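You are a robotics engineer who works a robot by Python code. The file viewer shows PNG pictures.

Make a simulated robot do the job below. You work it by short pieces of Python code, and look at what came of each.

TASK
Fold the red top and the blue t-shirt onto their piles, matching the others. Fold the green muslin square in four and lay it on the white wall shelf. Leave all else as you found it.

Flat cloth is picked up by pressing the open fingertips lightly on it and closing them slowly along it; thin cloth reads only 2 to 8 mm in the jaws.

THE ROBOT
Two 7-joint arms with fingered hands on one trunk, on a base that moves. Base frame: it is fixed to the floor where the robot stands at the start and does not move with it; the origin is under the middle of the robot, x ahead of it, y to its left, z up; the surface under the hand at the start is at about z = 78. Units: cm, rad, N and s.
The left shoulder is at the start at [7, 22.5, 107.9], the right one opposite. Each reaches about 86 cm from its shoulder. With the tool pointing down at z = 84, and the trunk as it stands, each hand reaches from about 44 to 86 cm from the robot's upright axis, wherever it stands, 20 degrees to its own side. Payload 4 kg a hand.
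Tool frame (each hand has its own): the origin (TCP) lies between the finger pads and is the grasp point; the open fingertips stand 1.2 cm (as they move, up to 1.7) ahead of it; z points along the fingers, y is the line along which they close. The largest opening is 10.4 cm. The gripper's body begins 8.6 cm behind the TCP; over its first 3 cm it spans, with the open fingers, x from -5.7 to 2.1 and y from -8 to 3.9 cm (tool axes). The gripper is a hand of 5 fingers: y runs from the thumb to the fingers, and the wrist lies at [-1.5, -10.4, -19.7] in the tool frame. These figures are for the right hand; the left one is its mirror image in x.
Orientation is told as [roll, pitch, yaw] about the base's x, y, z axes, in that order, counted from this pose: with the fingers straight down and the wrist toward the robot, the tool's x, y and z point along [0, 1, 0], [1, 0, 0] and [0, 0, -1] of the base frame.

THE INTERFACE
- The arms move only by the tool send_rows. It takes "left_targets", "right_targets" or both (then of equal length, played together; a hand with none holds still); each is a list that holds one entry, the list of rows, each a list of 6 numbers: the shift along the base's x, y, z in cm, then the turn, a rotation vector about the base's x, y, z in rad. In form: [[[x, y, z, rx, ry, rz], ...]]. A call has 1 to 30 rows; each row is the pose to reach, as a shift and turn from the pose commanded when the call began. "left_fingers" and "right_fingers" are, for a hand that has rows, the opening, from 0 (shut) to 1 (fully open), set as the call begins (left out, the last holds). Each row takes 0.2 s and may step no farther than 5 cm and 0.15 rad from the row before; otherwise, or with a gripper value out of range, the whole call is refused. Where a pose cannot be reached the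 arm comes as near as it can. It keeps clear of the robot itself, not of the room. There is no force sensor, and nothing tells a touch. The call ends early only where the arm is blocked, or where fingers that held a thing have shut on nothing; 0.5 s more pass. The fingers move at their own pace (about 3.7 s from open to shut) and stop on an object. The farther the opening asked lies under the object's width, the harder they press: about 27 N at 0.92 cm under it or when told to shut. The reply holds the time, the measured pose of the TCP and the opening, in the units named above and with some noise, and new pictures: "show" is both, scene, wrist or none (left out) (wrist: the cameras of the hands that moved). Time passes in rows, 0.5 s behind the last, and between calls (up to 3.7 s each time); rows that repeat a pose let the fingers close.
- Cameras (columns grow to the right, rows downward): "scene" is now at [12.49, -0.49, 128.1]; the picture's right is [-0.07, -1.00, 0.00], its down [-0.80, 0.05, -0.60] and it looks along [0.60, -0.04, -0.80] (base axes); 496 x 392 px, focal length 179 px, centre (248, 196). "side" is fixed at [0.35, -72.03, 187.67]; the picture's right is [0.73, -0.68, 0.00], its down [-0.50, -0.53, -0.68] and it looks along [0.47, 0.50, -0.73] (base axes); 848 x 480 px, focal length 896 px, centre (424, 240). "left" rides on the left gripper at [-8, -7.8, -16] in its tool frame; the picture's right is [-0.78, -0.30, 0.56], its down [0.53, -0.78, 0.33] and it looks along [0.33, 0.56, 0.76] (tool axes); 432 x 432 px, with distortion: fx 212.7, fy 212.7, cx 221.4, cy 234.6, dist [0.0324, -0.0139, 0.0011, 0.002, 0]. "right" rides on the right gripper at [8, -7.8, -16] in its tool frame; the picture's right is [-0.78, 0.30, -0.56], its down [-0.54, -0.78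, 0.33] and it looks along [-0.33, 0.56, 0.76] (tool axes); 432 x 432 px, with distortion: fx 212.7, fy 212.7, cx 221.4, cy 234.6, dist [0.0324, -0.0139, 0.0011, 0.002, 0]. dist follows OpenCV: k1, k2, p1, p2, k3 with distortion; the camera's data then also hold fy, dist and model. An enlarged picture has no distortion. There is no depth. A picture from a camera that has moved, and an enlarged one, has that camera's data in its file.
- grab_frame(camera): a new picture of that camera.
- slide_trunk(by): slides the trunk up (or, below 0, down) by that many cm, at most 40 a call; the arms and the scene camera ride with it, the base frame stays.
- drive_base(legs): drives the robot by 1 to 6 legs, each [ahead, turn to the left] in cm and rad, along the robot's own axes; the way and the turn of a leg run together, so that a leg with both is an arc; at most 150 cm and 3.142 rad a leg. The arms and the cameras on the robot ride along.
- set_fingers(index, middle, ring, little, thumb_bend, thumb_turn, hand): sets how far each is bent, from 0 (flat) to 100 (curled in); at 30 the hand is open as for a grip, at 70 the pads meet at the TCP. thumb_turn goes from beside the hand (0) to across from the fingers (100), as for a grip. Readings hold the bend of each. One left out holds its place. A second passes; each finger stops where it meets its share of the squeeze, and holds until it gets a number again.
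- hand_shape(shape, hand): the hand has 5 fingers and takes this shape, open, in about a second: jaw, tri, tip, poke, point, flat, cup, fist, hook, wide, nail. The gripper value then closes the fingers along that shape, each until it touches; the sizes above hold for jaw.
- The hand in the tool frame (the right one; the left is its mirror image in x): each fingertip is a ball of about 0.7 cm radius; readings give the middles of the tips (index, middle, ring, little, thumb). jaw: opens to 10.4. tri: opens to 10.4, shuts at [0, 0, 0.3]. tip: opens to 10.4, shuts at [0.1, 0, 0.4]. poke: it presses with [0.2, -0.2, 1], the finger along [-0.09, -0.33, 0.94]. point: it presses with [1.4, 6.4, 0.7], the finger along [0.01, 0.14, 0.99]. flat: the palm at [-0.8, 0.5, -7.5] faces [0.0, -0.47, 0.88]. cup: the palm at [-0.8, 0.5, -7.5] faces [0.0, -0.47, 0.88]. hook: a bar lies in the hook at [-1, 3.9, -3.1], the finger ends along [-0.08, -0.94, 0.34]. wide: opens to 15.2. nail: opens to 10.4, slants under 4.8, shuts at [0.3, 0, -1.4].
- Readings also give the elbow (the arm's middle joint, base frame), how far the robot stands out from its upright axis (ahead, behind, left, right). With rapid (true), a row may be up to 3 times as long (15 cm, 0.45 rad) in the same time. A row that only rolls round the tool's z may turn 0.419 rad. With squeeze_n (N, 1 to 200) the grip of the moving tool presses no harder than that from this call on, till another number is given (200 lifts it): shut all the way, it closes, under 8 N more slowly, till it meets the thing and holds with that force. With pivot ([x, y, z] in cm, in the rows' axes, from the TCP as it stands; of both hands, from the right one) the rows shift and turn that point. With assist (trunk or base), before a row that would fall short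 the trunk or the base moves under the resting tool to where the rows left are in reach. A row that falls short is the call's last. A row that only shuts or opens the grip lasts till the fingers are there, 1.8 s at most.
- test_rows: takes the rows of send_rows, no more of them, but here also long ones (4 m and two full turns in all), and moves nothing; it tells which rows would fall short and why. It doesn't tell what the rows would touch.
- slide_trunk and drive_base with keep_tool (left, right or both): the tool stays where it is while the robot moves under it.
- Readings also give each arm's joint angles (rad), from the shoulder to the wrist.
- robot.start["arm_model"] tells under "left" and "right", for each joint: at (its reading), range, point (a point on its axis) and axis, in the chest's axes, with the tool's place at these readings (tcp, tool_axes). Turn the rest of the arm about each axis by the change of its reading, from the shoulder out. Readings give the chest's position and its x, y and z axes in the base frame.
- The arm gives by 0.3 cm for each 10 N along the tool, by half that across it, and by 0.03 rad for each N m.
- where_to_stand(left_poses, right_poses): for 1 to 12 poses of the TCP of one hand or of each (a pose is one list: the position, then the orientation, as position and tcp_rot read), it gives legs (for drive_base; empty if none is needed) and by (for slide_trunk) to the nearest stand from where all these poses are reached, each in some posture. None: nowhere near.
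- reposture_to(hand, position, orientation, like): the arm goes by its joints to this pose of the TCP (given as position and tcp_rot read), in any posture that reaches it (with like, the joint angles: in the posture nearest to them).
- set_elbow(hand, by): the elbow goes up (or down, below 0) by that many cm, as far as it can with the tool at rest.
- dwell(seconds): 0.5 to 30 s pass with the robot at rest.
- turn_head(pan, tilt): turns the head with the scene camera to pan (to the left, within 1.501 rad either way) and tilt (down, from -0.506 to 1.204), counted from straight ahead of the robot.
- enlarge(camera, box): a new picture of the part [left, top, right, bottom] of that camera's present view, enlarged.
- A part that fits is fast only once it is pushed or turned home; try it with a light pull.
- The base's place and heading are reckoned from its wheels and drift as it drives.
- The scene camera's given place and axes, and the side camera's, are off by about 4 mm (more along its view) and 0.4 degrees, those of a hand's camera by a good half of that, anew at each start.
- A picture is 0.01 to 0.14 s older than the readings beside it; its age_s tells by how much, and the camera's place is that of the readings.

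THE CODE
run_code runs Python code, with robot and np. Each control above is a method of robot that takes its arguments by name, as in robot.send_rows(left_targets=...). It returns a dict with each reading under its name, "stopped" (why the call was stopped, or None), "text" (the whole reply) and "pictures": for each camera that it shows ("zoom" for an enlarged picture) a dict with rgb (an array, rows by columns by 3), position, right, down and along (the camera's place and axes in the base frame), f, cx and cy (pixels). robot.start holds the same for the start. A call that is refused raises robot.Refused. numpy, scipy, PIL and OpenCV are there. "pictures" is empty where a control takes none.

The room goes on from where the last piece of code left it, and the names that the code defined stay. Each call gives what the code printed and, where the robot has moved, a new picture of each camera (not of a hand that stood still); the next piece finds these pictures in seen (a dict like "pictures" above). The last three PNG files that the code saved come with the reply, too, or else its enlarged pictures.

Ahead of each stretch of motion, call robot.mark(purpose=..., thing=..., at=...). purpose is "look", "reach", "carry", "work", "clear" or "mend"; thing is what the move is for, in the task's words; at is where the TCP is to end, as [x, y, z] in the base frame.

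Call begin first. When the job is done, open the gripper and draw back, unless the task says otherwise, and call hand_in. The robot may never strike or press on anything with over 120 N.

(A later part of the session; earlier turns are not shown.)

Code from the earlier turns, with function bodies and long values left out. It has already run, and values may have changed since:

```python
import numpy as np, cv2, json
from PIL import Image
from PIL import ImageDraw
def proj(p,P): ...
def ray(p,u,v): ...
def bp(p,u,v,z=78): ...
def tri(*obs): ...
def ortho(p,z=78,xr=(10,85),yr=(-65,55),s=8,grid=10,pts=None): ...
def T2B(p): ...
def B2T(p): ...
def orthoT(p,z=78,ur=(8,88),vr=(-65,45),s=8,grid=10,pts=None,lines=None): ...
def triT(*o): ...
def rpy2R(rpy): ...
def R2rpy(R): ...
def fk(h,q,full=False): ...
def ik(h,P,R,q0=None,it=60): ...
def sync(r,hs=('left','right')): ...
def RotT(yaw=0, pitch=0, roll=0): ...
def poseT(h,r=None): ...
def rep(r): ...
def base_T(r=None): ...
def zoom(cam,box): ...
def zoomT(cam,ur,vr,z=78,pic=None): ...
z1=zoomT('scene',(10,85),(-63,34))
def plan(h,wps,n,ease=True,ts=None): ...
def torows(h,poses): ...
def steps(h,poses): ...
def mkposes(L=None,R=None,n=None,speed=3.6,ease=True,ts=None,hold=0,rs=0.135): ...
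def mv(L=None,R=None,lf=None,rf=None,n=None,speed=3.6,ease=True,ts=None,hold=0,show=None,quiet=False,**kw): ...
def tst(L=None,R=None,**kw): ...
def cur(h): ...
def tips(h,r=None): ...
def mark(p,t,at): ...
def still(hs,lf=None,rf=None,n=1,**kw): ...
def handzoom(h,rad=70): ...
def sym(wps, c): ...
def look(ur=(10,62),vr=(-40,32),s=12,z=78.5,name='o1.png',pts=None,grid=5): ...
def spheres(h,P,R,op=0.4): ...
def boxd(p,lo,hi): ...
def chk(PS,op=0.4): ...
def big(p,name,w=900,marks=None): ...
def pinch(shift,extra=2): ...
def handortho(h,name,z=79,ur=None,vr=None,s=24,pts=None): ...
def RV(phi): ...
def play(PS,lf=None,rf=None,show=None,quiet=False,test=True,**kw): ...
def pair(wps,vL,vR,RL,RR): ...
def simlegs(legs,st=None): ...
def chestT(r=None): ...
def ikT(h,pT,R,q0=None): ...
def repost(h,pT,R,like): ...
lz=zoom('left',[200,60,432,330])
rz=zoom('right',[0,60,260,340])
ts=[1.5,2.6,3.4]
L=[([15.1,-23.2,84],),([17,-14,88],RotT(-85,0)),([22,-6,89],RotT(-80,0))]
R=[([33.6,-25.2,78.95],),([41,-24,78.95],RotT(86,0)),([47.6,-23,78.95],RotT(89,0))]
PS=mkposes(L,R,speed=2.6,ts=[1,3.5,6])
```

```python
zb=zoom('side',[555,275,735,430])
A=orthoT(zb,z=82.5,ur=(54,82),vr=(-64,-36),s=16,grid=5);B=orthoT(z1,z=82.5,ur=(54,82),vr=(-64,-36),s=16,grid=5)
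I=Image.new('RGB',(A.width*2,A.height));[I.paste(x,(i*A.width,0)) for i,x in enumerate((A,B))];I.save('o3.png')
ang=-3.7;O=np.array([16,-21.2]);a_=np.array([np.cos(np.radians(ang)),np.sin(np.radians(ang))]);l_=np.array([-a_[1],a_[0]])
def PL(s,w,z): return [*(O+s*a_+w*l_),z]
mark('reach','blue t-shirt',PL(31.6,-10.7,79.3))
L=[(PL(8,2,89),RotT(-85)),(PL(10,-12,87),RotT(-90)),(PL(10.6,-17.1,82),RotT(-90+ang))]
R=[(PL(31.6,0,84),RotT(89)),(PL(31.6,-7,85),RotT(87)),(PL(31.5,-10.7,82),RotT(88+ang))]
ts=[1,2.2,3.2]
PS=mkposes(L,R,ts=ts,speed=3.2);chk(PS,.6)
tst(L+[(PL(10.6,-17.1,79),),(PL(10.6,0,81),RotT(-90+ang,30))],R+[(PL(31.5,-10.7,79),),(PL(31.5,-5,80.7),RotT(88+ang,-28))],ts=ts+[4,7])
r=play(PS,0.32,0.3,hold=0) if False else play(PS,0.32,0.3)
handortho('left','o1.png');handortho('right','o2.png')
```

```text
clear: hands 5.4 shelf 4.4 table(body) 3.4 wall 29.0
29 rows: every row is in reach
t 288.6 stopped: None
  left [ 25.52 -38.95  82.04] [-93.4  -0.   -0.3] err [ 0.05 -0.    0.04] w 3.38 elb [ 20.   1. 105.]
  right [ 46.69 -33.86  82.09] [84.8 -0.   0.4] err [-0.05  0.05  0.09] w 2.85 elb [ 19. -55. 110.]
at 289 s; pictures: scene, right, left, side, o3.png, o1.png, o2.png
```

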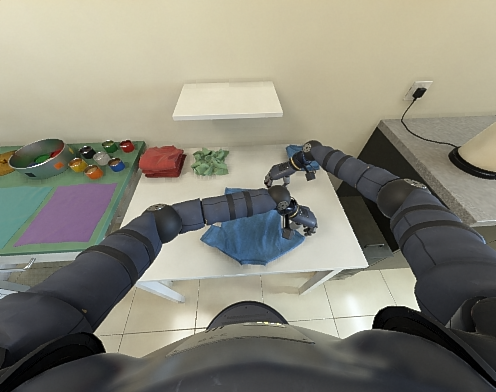

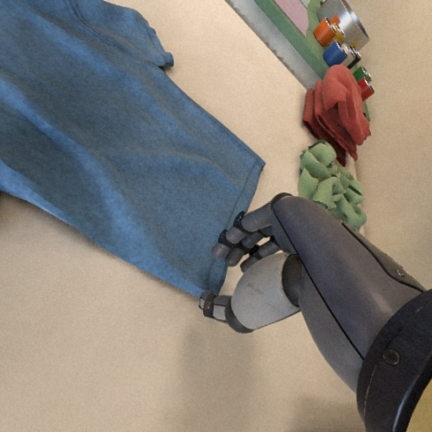

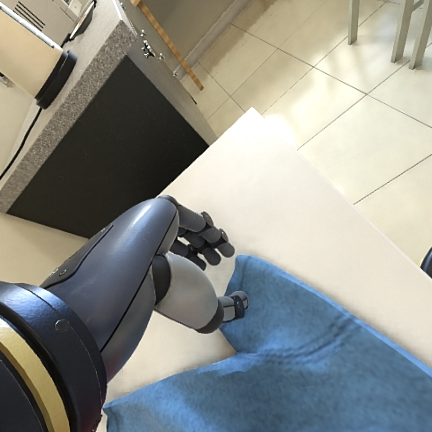

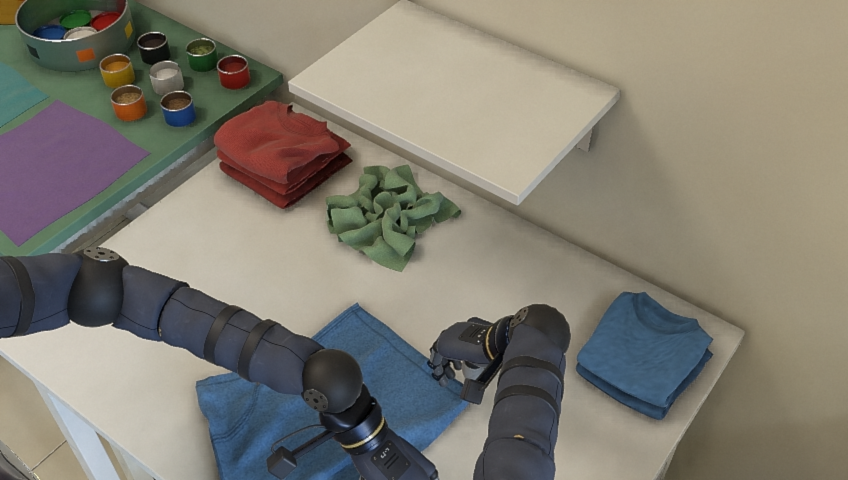

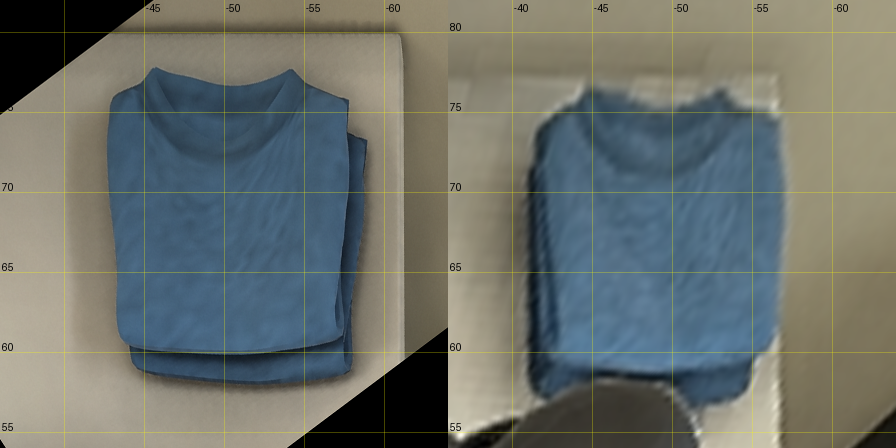

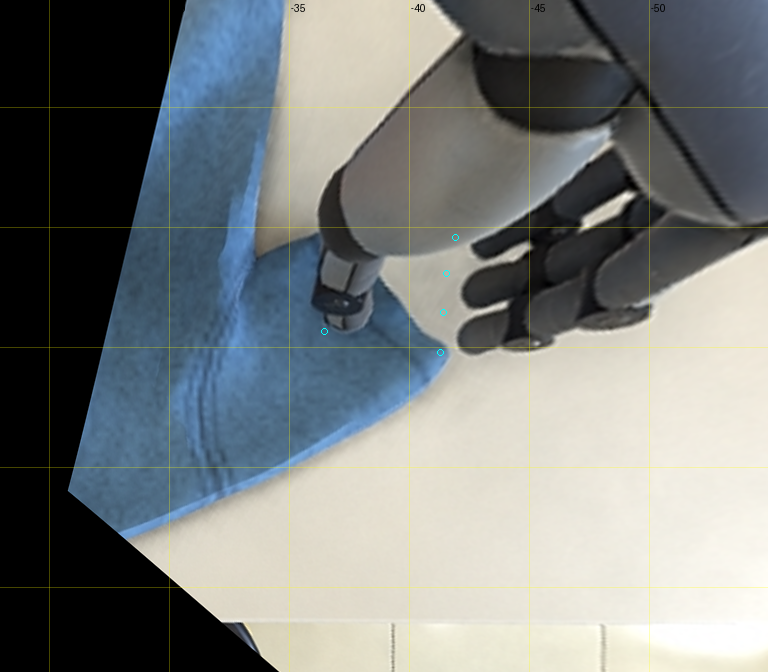

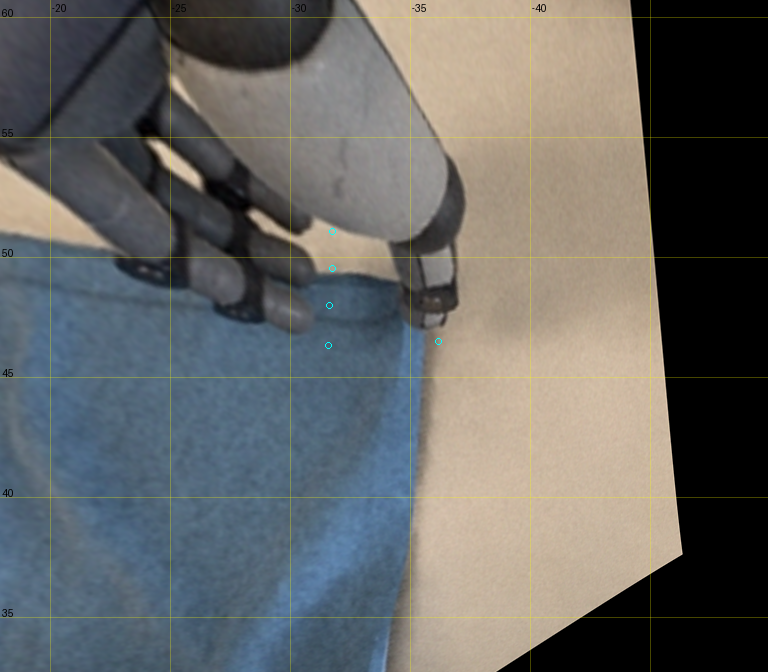

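```python
r=mv([(PL(10.1,-17.0,79.0),)],[(PL(31.4,-10.7,79.0),)],n=3,quiet=True)
r=pinch({'left':[0.1,1.5,0],'right':[0.1,1.3,0]})
mark('work','blue t-shirt',PL(10.1,0.5,81))
L=[(PL(10.1,-13.5,84),RotT(-90+ang,5)),(PL(10.1,-8,87),RotT(-90+ang,15)),(PL(10.1,-2.7,85),RotT(-90+ang,24)),(PL(10.1,0.3,80.8),RotT(-90+ang,32))]
R=[(PL(31.4,-9,81),RotT(88+ang,-5)),(PL(31.4,-7.8,82),RotT(88+ang,-14)),(PL(31.4,-6.4,81.7),RotT(88+ang,-22)),(PL(31.4,-5.1,80.6),RotT(88+ang,-28))]
ts=[1,2,3,4]
PS=mkposes(L,R,ts=ts,speed=2.6);chk(PS,0)
r=play(PS)
def lookL(name='o1.png',z=78.6,sr=(-4,40),wr=(-24,24),s=20,cam='scene'):
    cs=np.array([PL(a,b,78)[:2] for a in sr for b in wr])
    p=zoomT('scene',(cs[:,0].min(),cs[:,0].max()),(cs[:,1].min(),cs[:,1].max())) if cam=='scene' else robot.grab_frame(camera=cam)['pictures'][cam]
    W,Sx=np.meshgrid(np.arange(wr[1],wr[0],-1/s),np.arange(sr[1],sr[0],-1/s))
    Q=O+Sx[...,None]*a_+W[...,None]*l_
    uv=proj(p,T2B(np.concatenate([Q,np.full(Q.shape[:2]+(1,),z)],-1))).astype(np.float32)
    I=Image.fromarray(cv2.remap(np.ascontiguousarray(p['rgb']),uv[...,0]-.5,uv[...,1]-.5,cv2.INTER_CUBIC));D=ImageDraw.Draw(I,'RGBA')
    for x in range(-60,60,5):
        if sr[0]<=x<=sr[1]: y=(sr[1]-x)*s;D.line([(0,y),(I.width,y)],fill=(255,255,0,70));D.text((2,y-11),str(x),fill=(0,0,0,255))
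        if wr[0]<=x<=wr[1]: y=(wr[1]-x)*s;D.line([(y,0),(y,I.height)],fill=(255,255,0,70));D.text((y+2,2),str(x),fill=(0,0,0,255))
    I.save(name);return p
zz=lookL()
```

```text
t 292.0 stopped: None
  left [ 25.04 -37.41  79.29] [-93.4  -0.1   0. ] err [-0.04 -0.09  0.29] w 0.0 elb [ 19.   3. 103.]
  right [ 46.75 -32.55  79.35] [84.7 -0.1  0.1] err [0.01 0.05 0.35] w 0.0 elb [ 20. -53. 109.]
clear: hands 5.3 shelf 4.9 table(body) 2.9 wall 29.4
t 295.2 stopped: None
  left [ 26.11 -21.53  80.78] [-93.6  32.   -0.1] err [ 0.01  0.02 -0.02] w 0.0 elb [ 9. 20. 98.]
  right [ 46.88 -28.29  80.66] [ 84.5 -27.9   0.3] err [-0.13  0.03  0.06] w 0.0 elb [ 24. -44. 112.]
at 295 s; pictures: scene, right, left, side, o1.png
```

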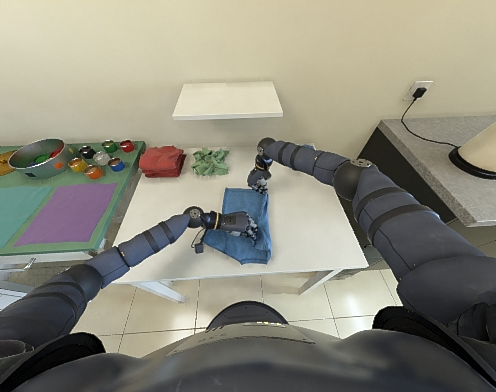

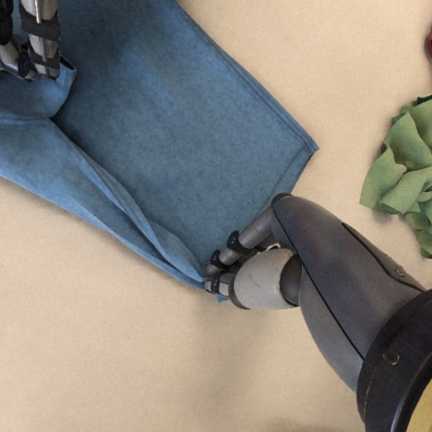

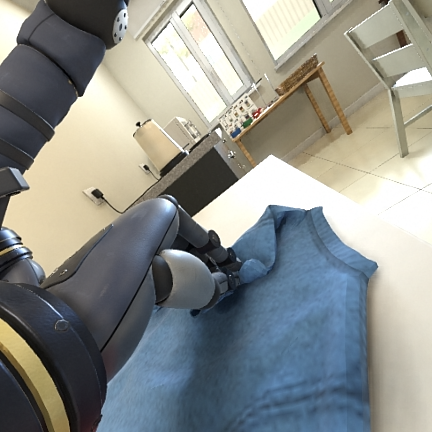

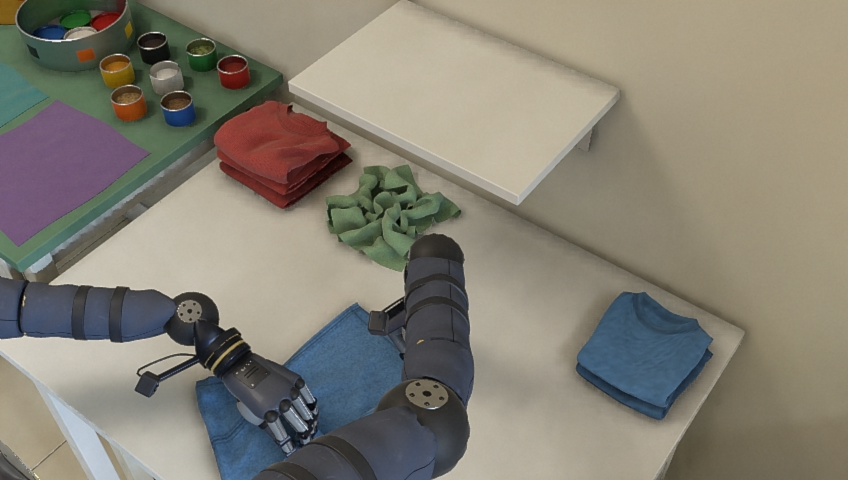

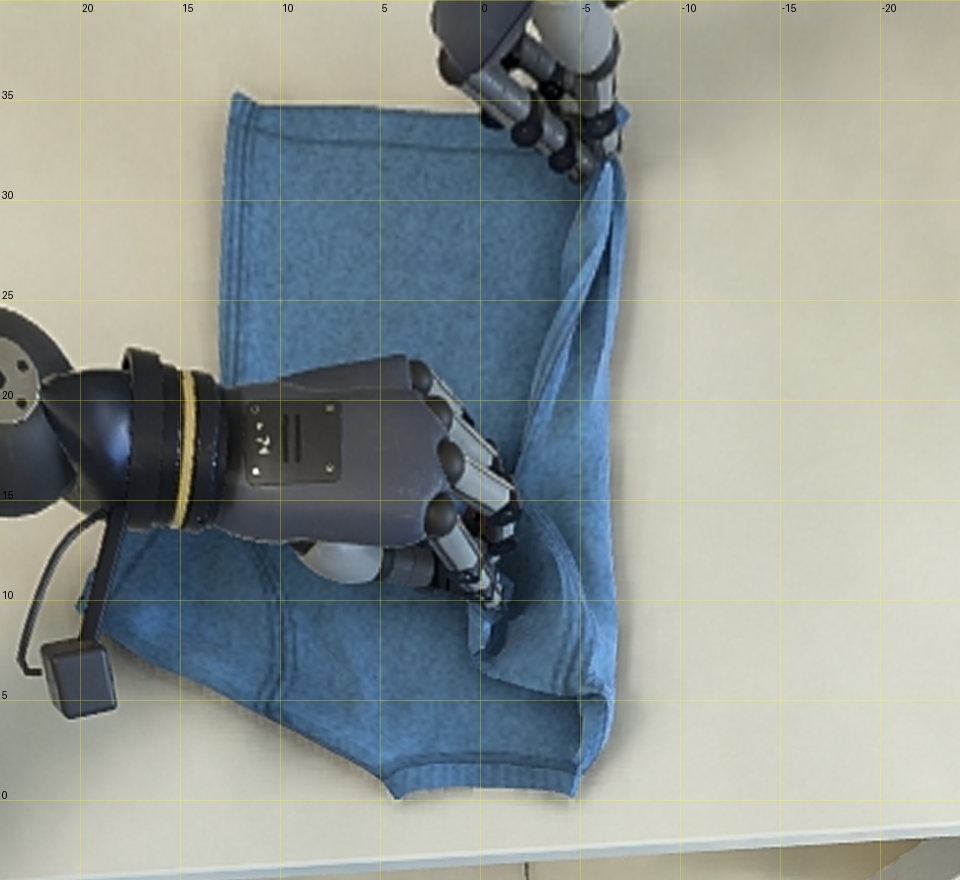

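```python
mark('clear','blue t-shirt',PL(12,4,87))
r=mv([(PL(10.1,0.6,81.0),)],[(PL(31.4,-5.2,80.5),)],lf=0.22,rf=0.22,n=5,quiet=True)
mark('reach','blue t-shirt',PL(32,11,79.3))
L=[(PL(10.3,2,85.5),RotT(-92,28)),(PL(20,14,88),RotT(-90,12)),(PL(30.5,13,86),RotT(-90,0)),(PL(32,11,82),RotT(-88+ang,0))]
R=[(PL(31,-5.5,85),RotT(84,-24)),(PL(19,-6,88),RotT(84,-10)),(PL(10.5,6,87),RotT(86,0)),(PL(9.3,17.1,82),RotT(90+ang,0))]
ts=[1,2.5,4,5.5]
PS=mkposes(L,R,ts=ts,speed=3.4);chk(PS,.35)
r=play(PS,0.3,0.32)
handortho('left','o1.png');handortho('right','o2.png');zz=lookL('o3.png')
```

```text
clear: hands 7.0 shelf 3.3 table(body) 2.8 wall 27.4
t 302.6 stopped: None
  left [ 48.63 -12.22  81.97] [-91.5  -0.2  -0.1] err [-0.01  0.07 -0.03] w 2.99 elb [ 22.   9. 109.]
  right [26.31 -4.68 82.06] [86.7  0.   0.3] err [-0.07  0.06  0.06] w 3.33 elb [ 21. -45. 108.]
at 303 s; pictures: scene, right, left, side, o1.png, o2.png, o3.png
```

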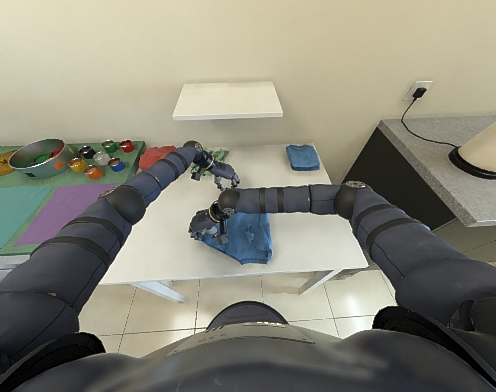

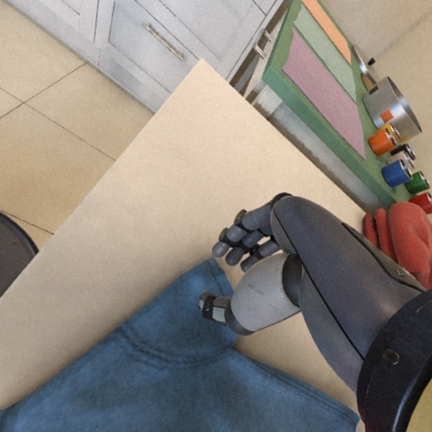

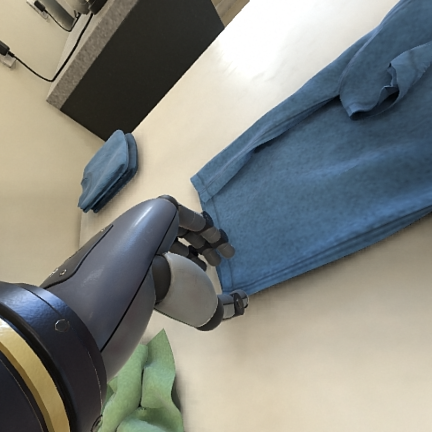

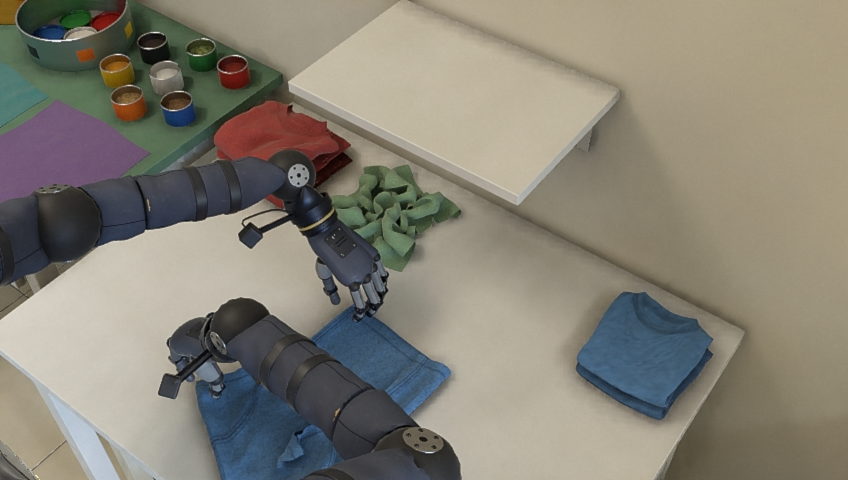

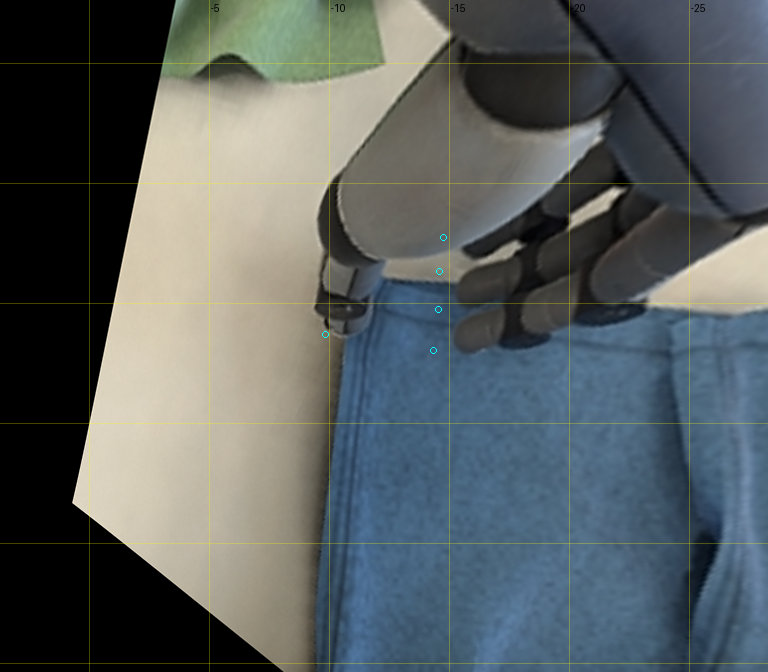

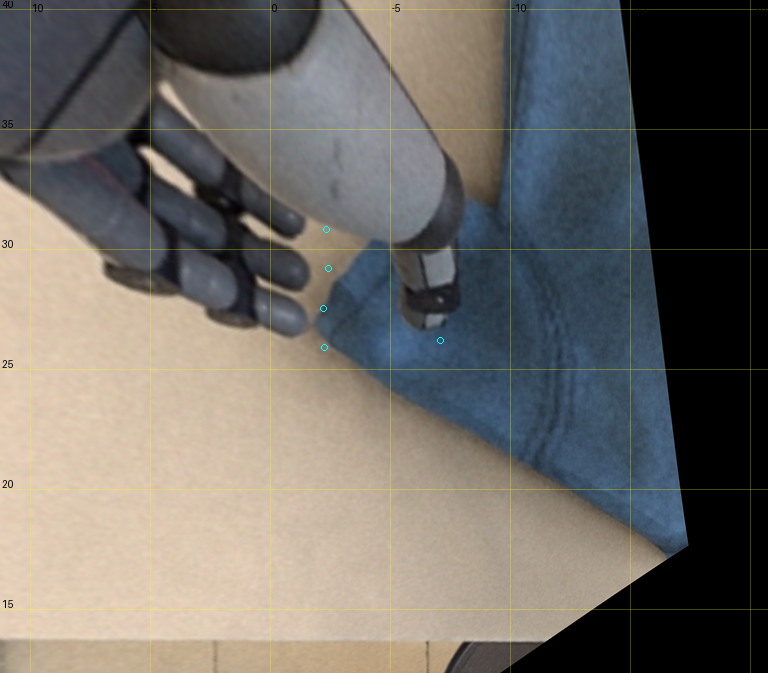

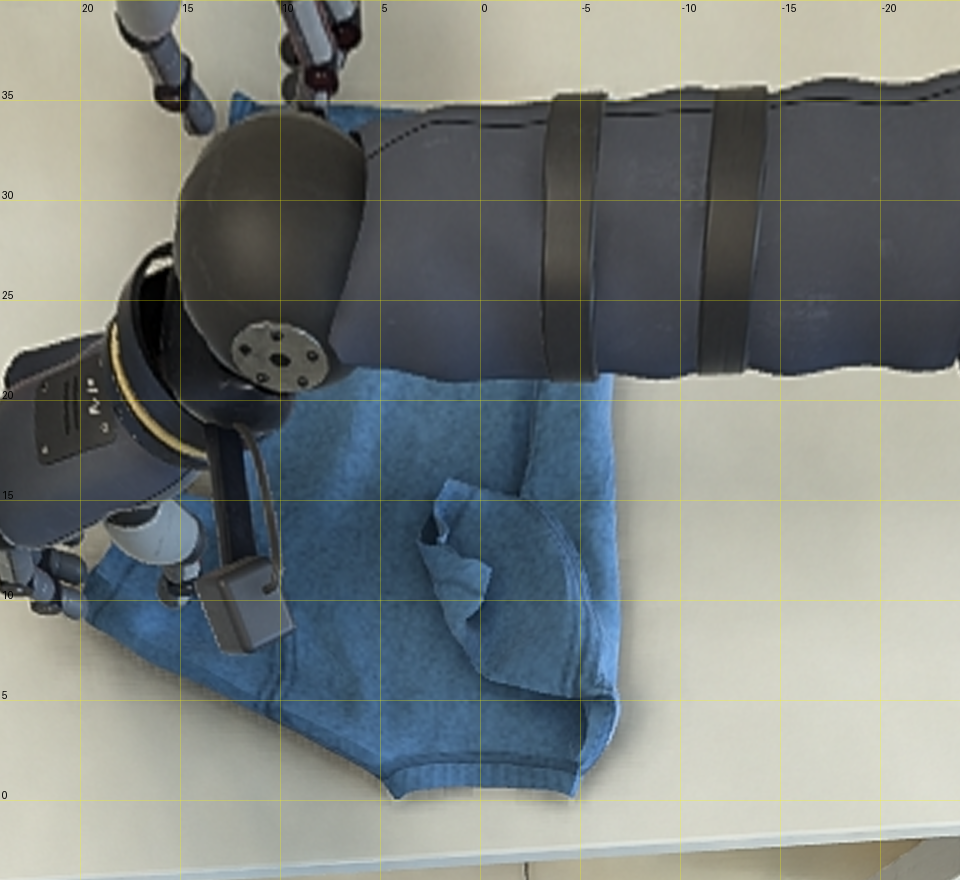

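```python
r=mv([(PL(31.9,10.7,79.0),)],[(PL(9.4,17.1,79.0),)],n=3,quiet=True)
r=pinch({'left':[-0.1,-1.3,0],'right':[-0.1,-1.5,0]})
mark('work','blue t-shirt',PL(9.4,1.6,81))
R=[(PL(9.4,13.7,84),RotT(90+ang,5)),(PL(9.4,8.7,86.8),RotT(90+ang,15)),(PL(9.4,4,85),RotT(90+ang,24)),(PL(9.4,1.6,81.2),RotT(90+ang,32))]
L=[(PL(31.9,9.1,81),RotT(-86+ang,-5)),(PL(31.9,8.2,81.8),RotT(-85+ang,-14)),(PL(31.9,7,81.6),RotT(-84+ang,-21)),(PL(31.9,5.8,80.6),RotT(-83+ang,-26))]
ts=[1,2,3,4]
PS=mkposes(L,R,ts=ts,speed=2.6);chk(PS,0)
r=play(PS)
zz=lookL()
```

```text
t 305.9 stopped: None
  left [ 48.45 -13.9   79.37] [-91.4  -0.1   0. ] err [ 0.03 -0.02  0.37] w 0.0 elb [ 22.   6. 108.]
  right [26.25 -6.11 79.39] [86.8  0.1  0.1] err [-0.13  0.13  0.39] w 0.0 elb [ 21. -46. 107.]
clear: hands 6.1 shelf 3.7 table(body) 3.0 wall 27.7
Traceback (most recent call last):
  File "code93", line 9, in <module>
    r=play(PS)
  File "code49", line 9, in play
    if 'every row is in reach' not in t['text']: raise RuntimeError('NOT MOVED: '+t['text'][:700])
                                                 ^^^^^^^^^^^^^^^^^^^^^^^^^^^^^^^^^^^^^^^^^^^^^^^^^
RuntimeError: NOT MOVED: left hand would fall short: row 12 (row 12: joint 4 at its end (1 is at the shoulder); short by 0.3 cm and 0.017 rad; the last pose is in reach with the trunk moved by -5.0 cm; with assist the robot looks for a place from which the rows are in reach)
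left fingertips at the last pose, as now bent (base frame): [[50.0, -9.2, 79.9], [51.7, -8.8, 80.1], [53.1, -8.2, 80.6], [54.9, -8.5, 81.6], [50.3, -7.9, 80.6]]
right fingertips at the last pose, as now bent (base frame): [[27.9, -14.9, 81.1], [29.7, -15.0, 81.1], [31.3, -15.1, 81.2], [32.8, -15.5, 82.4], [28.6, -15.9, 80.7]]
at 306 s; pictures: scene, right, left, side
```

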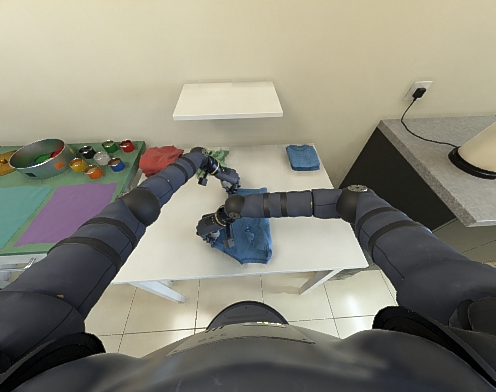

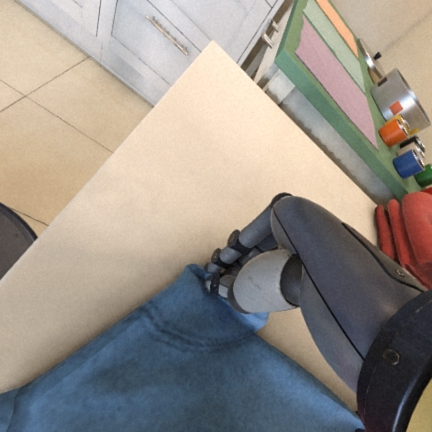

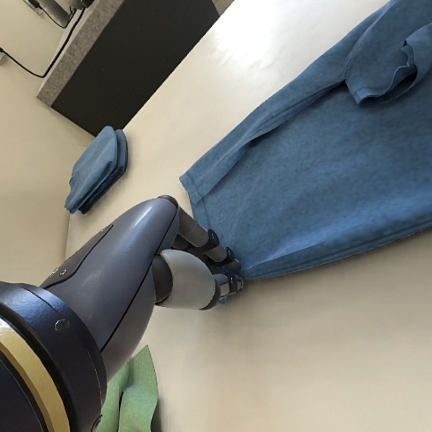

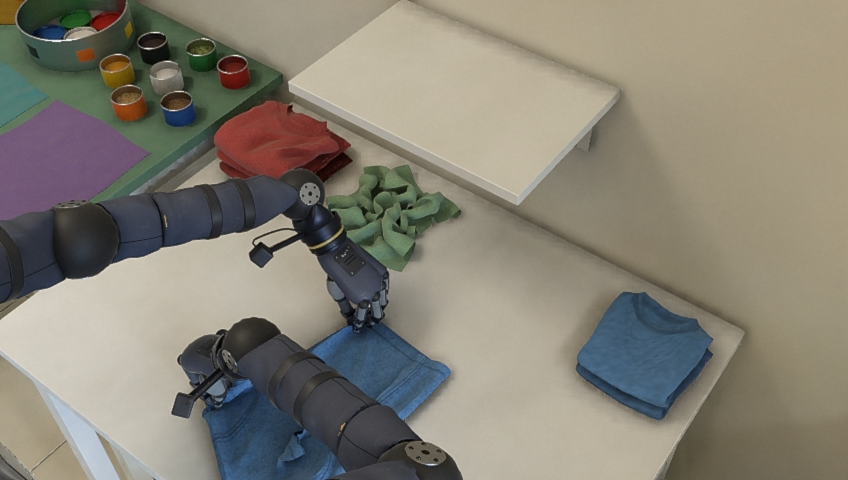

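```python
L=[(PL(31.9,9.1,81),RotT(-86+ang,-4)),(PL(31.9,8.2,81.8),RotT(-84+ang,-10)),(PL(31.9,7,81.6),RotT(-82+ang,-15)),(PL(31.9,5.7,80.6),RotT(-80+ang,-18))]
PS=mkposes(L,R,ts=ts,speed=2.6);chk(PS,0)
r=play(PS)
zz=lookL()
```

```text
clear: hands 6.1 shelf 4.2 table(body) 3.2 wall 27.7
t 309.2 stopped: None
  left [ 48.22 -17.55  80.65] [-83.6 -18.4  -0. ] err [0.02 0.02 0.05] w 0.0 elb [ 23.   1. 111.]
  right [ 25.41 -20.22  81.3 ] [86.2 31.8  0.2] err [-0.07 -0.01  0.1 ] w 0.0 elb [  7. -62. 103.]
at 309 s; pictures: scene, right, left, side, o1.png
```

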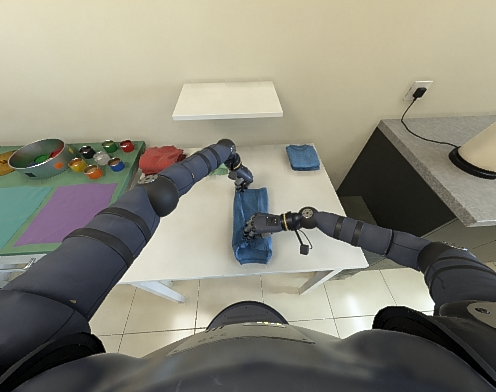

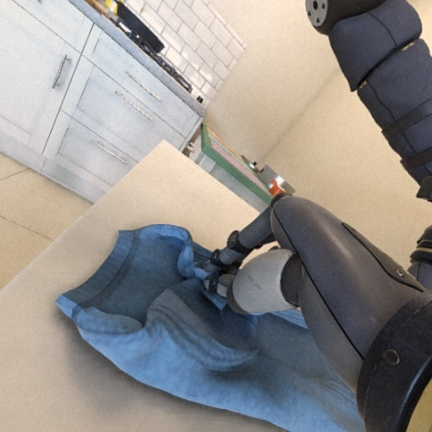

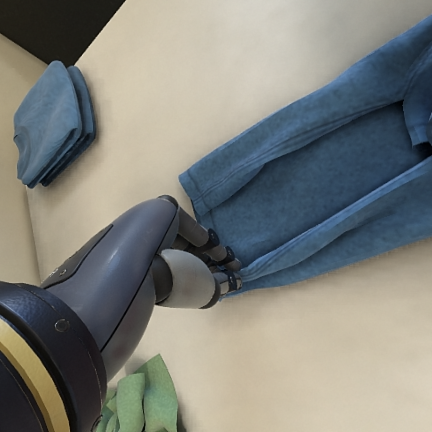

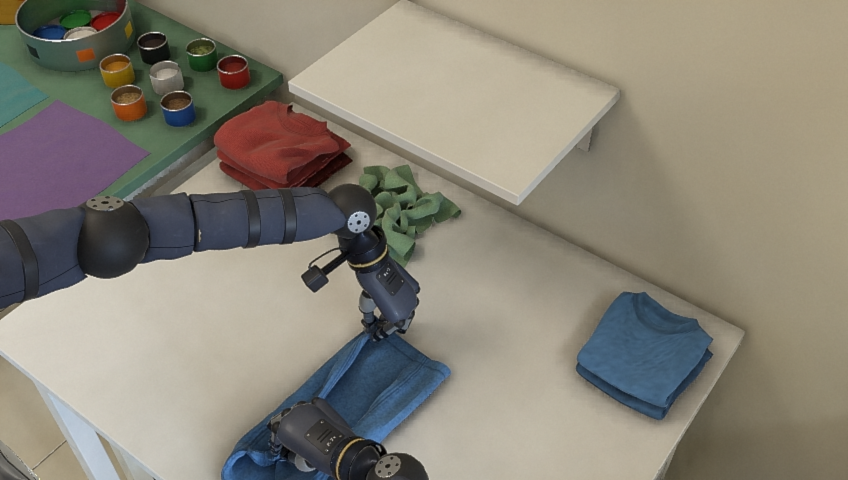

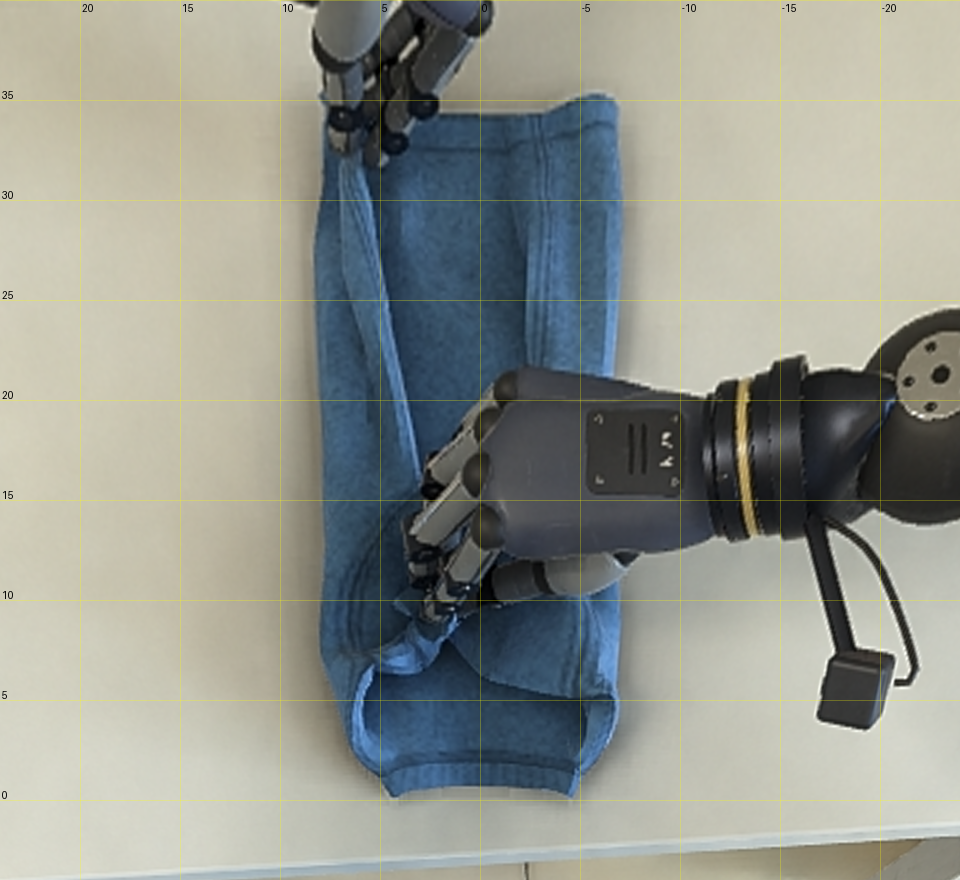

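```python
mark('clear','blue t-shirt',PL(6,-6,87))
r=mv([(PL(31.9,5.3,80.4),)],[(PL(9.4,1.1,81.2),)],n=2,quiet=True)
r=still(['left','right'],0.22,0.22,n=1,quiet=True)
mark('reach','blue t-shirt',PL(4,-5.2,79.5))
L=[(PL(31.5,5.6,85),RotT(-83,-15)),(PL(18,9,88),RotT(-68,0)),(PL(4.3,6.2,84),RotT(-52+ang,8))]
R=[(PL(9.2,0,86),RotT(86,28)),(PL(6,-7,88),RotT(66,15)),(PL(4.0,-5.4,84),RotT(52+ang,8))]
ts=[1,2.6,4.2]
PS=mkposes(L,R,ts=ts,speed=3.4);chk(PS,.3)
tst(L+[(PL(4.3,6.2,79.3),),(PL(17,6,90),RV(20)@RotT(-52+ang,8)),(PL(30,6,82),RV(40)@RotT(-52+ang,8))],R+[(PL(4,-5.4,79.3),),(PL(17,-5.4,90),RV(20)@RotT(52+ang,8)),(PL(30,-5.4,82),RV(40)@RotT(52+ang,8))],ts=ts+[5,7.5,10])
r=play(PS,0.28,0.28)
def tipsL(h): 
    t=tips(h);return np.c_[(t[:,:2]-O)@a_,(t[:,:2]-O)@l_,t[:,2]].round(1)
print(tipsL('left'),tipsL('right'))
lookL('o1.png',cam='left',sr=(-4,20),wr=(-12,14),s=30,z=79);lookL('o2.png',cam='right',sr=(-4,20),wr=(-14,12),s=30,z=79)
ds=zoom('side',[200,320,470,480]);big(ds,'o3.png',1000)
```

```text
clear: hands 3.4 shelf 3.4 table(body) 3.5 wall 28.7
34 rows: left hand would fall short: row 29, 30 (row 29: the arm is stretched; short by 0.6 cm and 0.017 rad; the last pose is in reach with the trunk moved by -10.0 cm; with assist the robot looks for a place from which the rows are in reach)
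t 315.0 stopped: None
  left [ 20.74 -15.33  84.  ] [-55.8   8.   -0.3] err [ 0.05 -0.04  0.  ] w 2.94 elb [  9.  27. 104.]
  right [ 19.61 -26.82  84.1 ] [48.6  8.   0.3] err [-0.03  0.03  0.1 ] w 2.78 elb [  2. -67. 106.]
[[ 5.3  4.  83.9]
 [ 6.5  5.1 83.9]
 [ 7.9  6.1 84.4]
 [ 9.1  7.1 85.6]
 [ 3.   7.9 83.4]] [[ 4.8 -3.3 84. ]
 [ 6.2 -4.3 83.9]
 [ 7.5 -5.3 84.4]
 [ 8.7 -6.2 85.6]
 [ 2.5 -7.2 83.5]]
at 315 s; pictures: scene, right, left, side, o1.png, o2.png, o3.png
```

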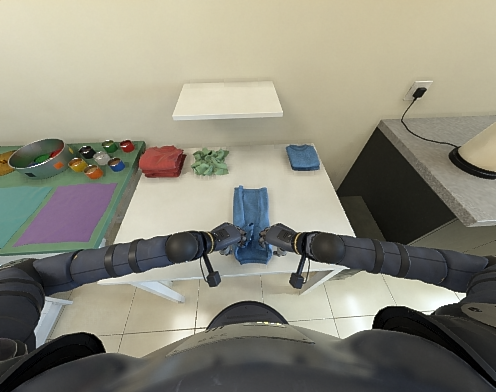

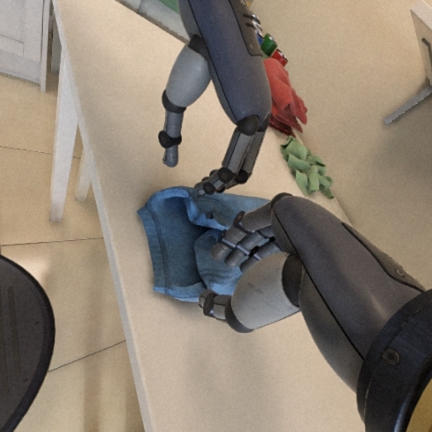

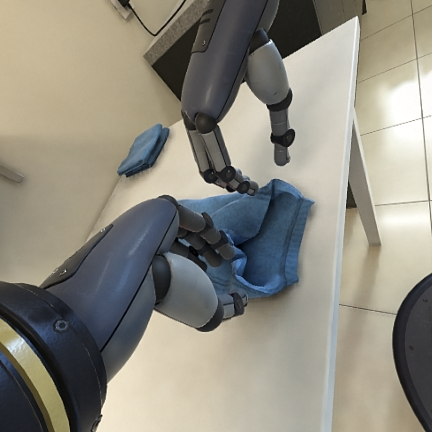

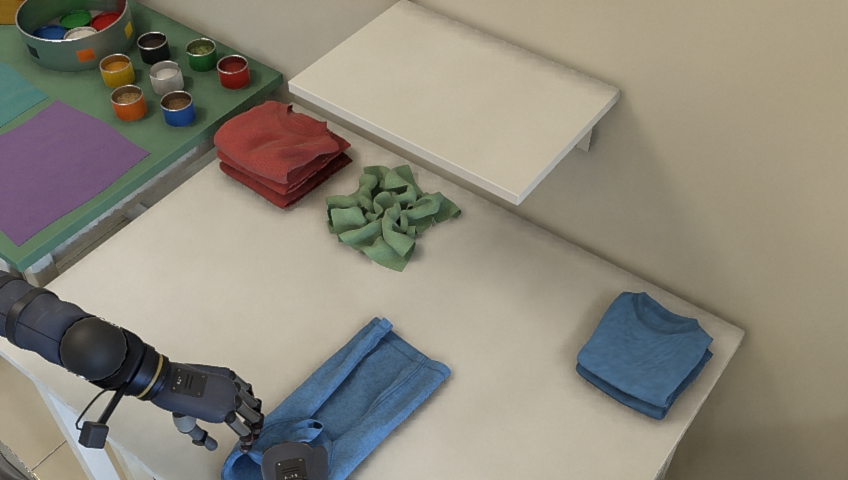

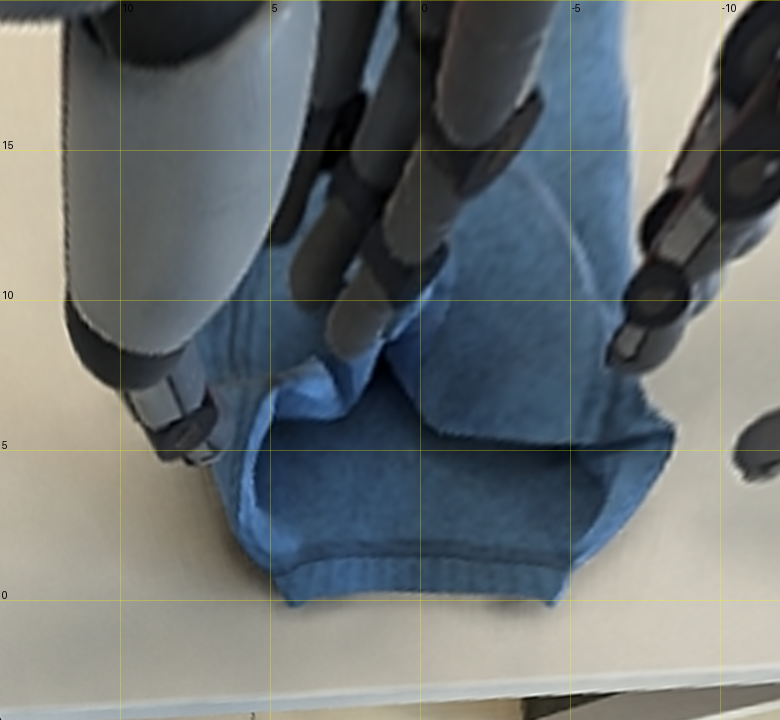

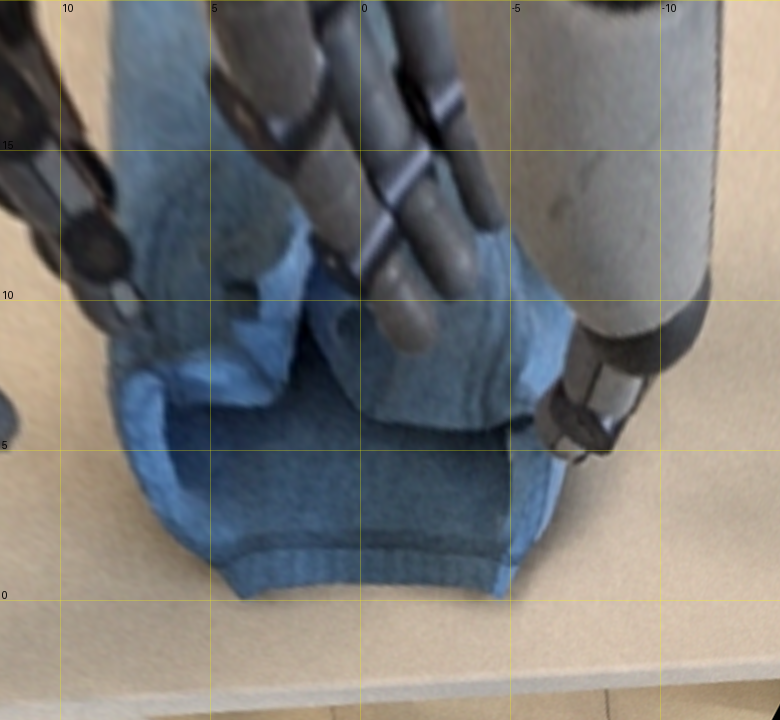

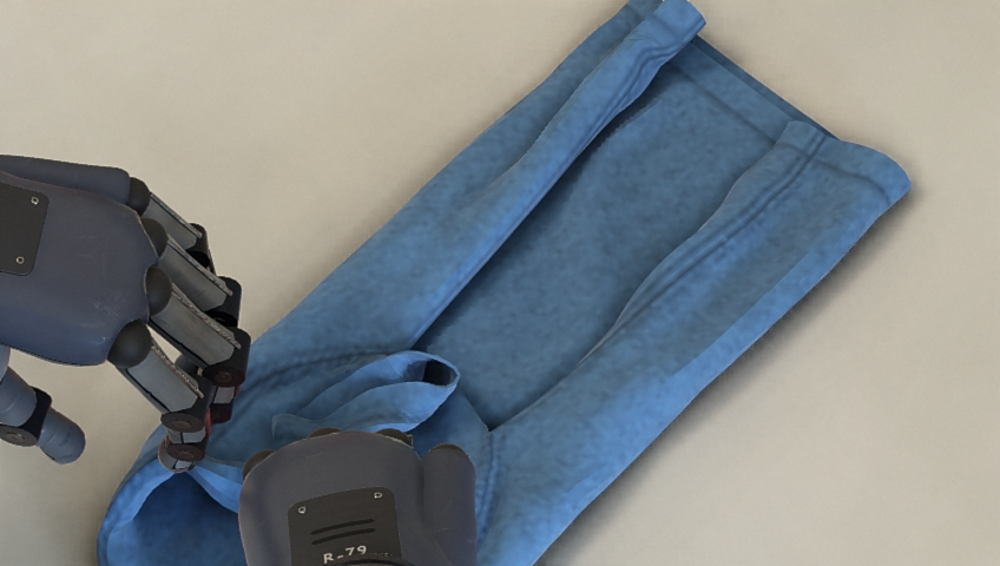

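```python
r=mv([(PL(4.7,5.9,79.15),)],[(PL(4.3,-5.3,79.15),)],n=3,quiet=True)
r=pinch({'left':[0.3,-0.4,0],'right':[0.3,0.4,0]})
mark('work','blue t-shirt',PL(30,-5.3,82))
RL_,RR_=RotT(-52+ang,8),RotT(52+ang,8)
L=[(PL(6.8,5.7,84),RV(3)@RL_),(PL(12,5.9,88),RV(10)@RL_)];R=[(PL(6.4,-5.1,84),RV(3)@RR_),(PL(11.6,-5.2,88),RV(10)@RR_)]
r=mv(L,R,speed=2.4)
r=robot.slide_trunk(by=-10,keep_tool='both');rep(r)
```

```text
t 319.5 stopped: None
  left [ 21.33 -15.98  79.47] [-55.5   8.2  -0.1] err [-0.04  0.04  0.32] w 0.0 elb [  8.  26. 102.]
  right [ 20.12 -26.35  79.42] [48.8  8.2  0.2] err [-0.13  0.02  0.27] w 0.0 elb [  2. -66. 104.]
t 322.0 stopped: None
  left [ 28.32 -16.11  88.06] [-54.6   2.1  -8.5] err [-0.04 -0.02  0.06] w 0.0 elb [ 15.  25. 108.]
  right [ 27.18 -27.15  88.01] [47.9  1.5  7.5] err [-0.06 -0.01  0.01] w 0.0 elb [  9. -65. 109.]
t 324.1 stopped: None
  left [ 28.38 -16.09  88.07] [-54.6   2.1  -8.5] err [ 0.02 -0.    0.07] w 0.0 elb [ 17.  25. 103.]
  right [ 27.16 -27.18  88.05] [47.9  1.3  7.8] err [-0.08 -0.04  0.05] w 0.0 elb [ 10. -66. 103.]
at 324 s; pictures: scene, right, left, side
```

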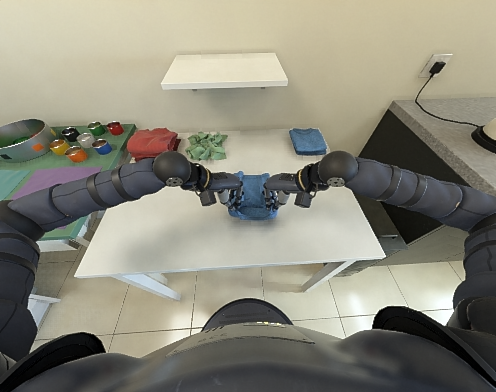

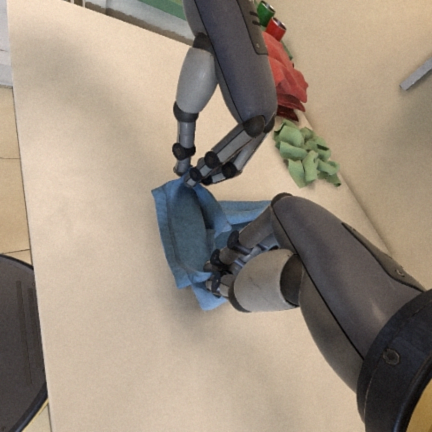

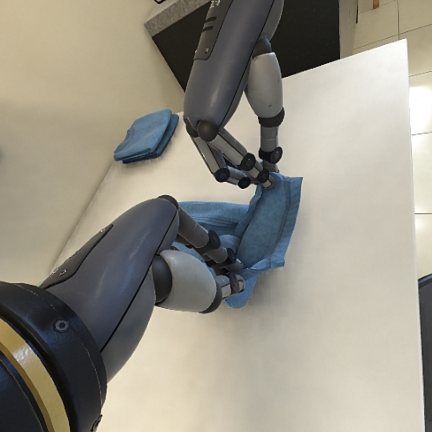

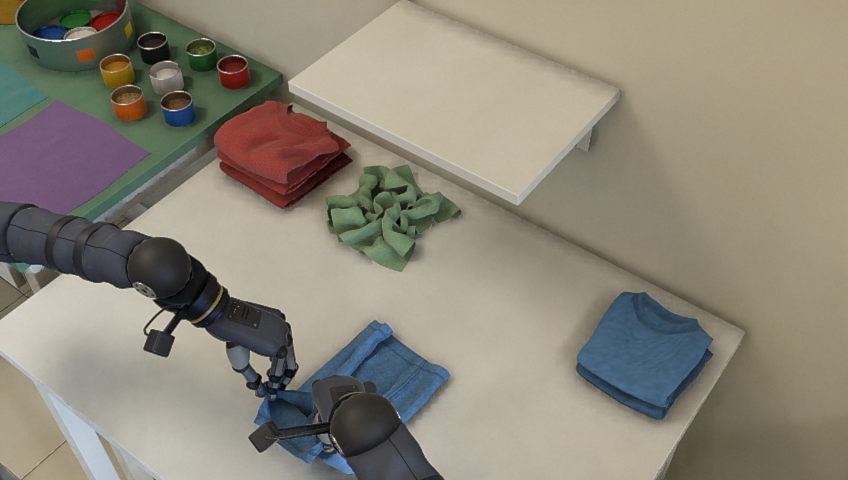

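```python
wp=[(18,90,22),(25,87.7,34),(30.3,82.3,43)]
L=[(PL(s,5.9,z),RV(p)@RL_) for s,z,p in wp];R=[(PL(s+0.0,-5.2,z),RV(p)@RR_) for s,z,p in wp]
PS=mkposes(L,R,speed=2.4);chk(PS,0)
r=play(PS);print(r['left_joint angles'],r['right_joint angles'])
zz=lookL(sr=(10,40),wr=(-16,16),s=26,z=79.3)
```

```text
clear: hands 4.1 shelf 3.0 table(body) 2.7 wall 23.4
t 327.0 stopped: None
  left [ 46.55 -17.17  82.49] [-58.2 -16.  -35.5] err [-0.07  0.1   0.19] w 0.0 elb [ 24.   1. 106.]
  right [ 45.79 -28.27  82.31] [ 52.5 -20.1  33.2] err [-0.11  0.07  0.01] w 0.0 elb [ 23. -48. 103.]
[1.321, -0.061, -1.189, 0.236, 1.791, -1.464, -0.536] [1.234, 0.305, -1.157, 0.712, 1.716, -1.477, -0.319]
at 327 s; pictures: scene, right, left, side, o1.png
```

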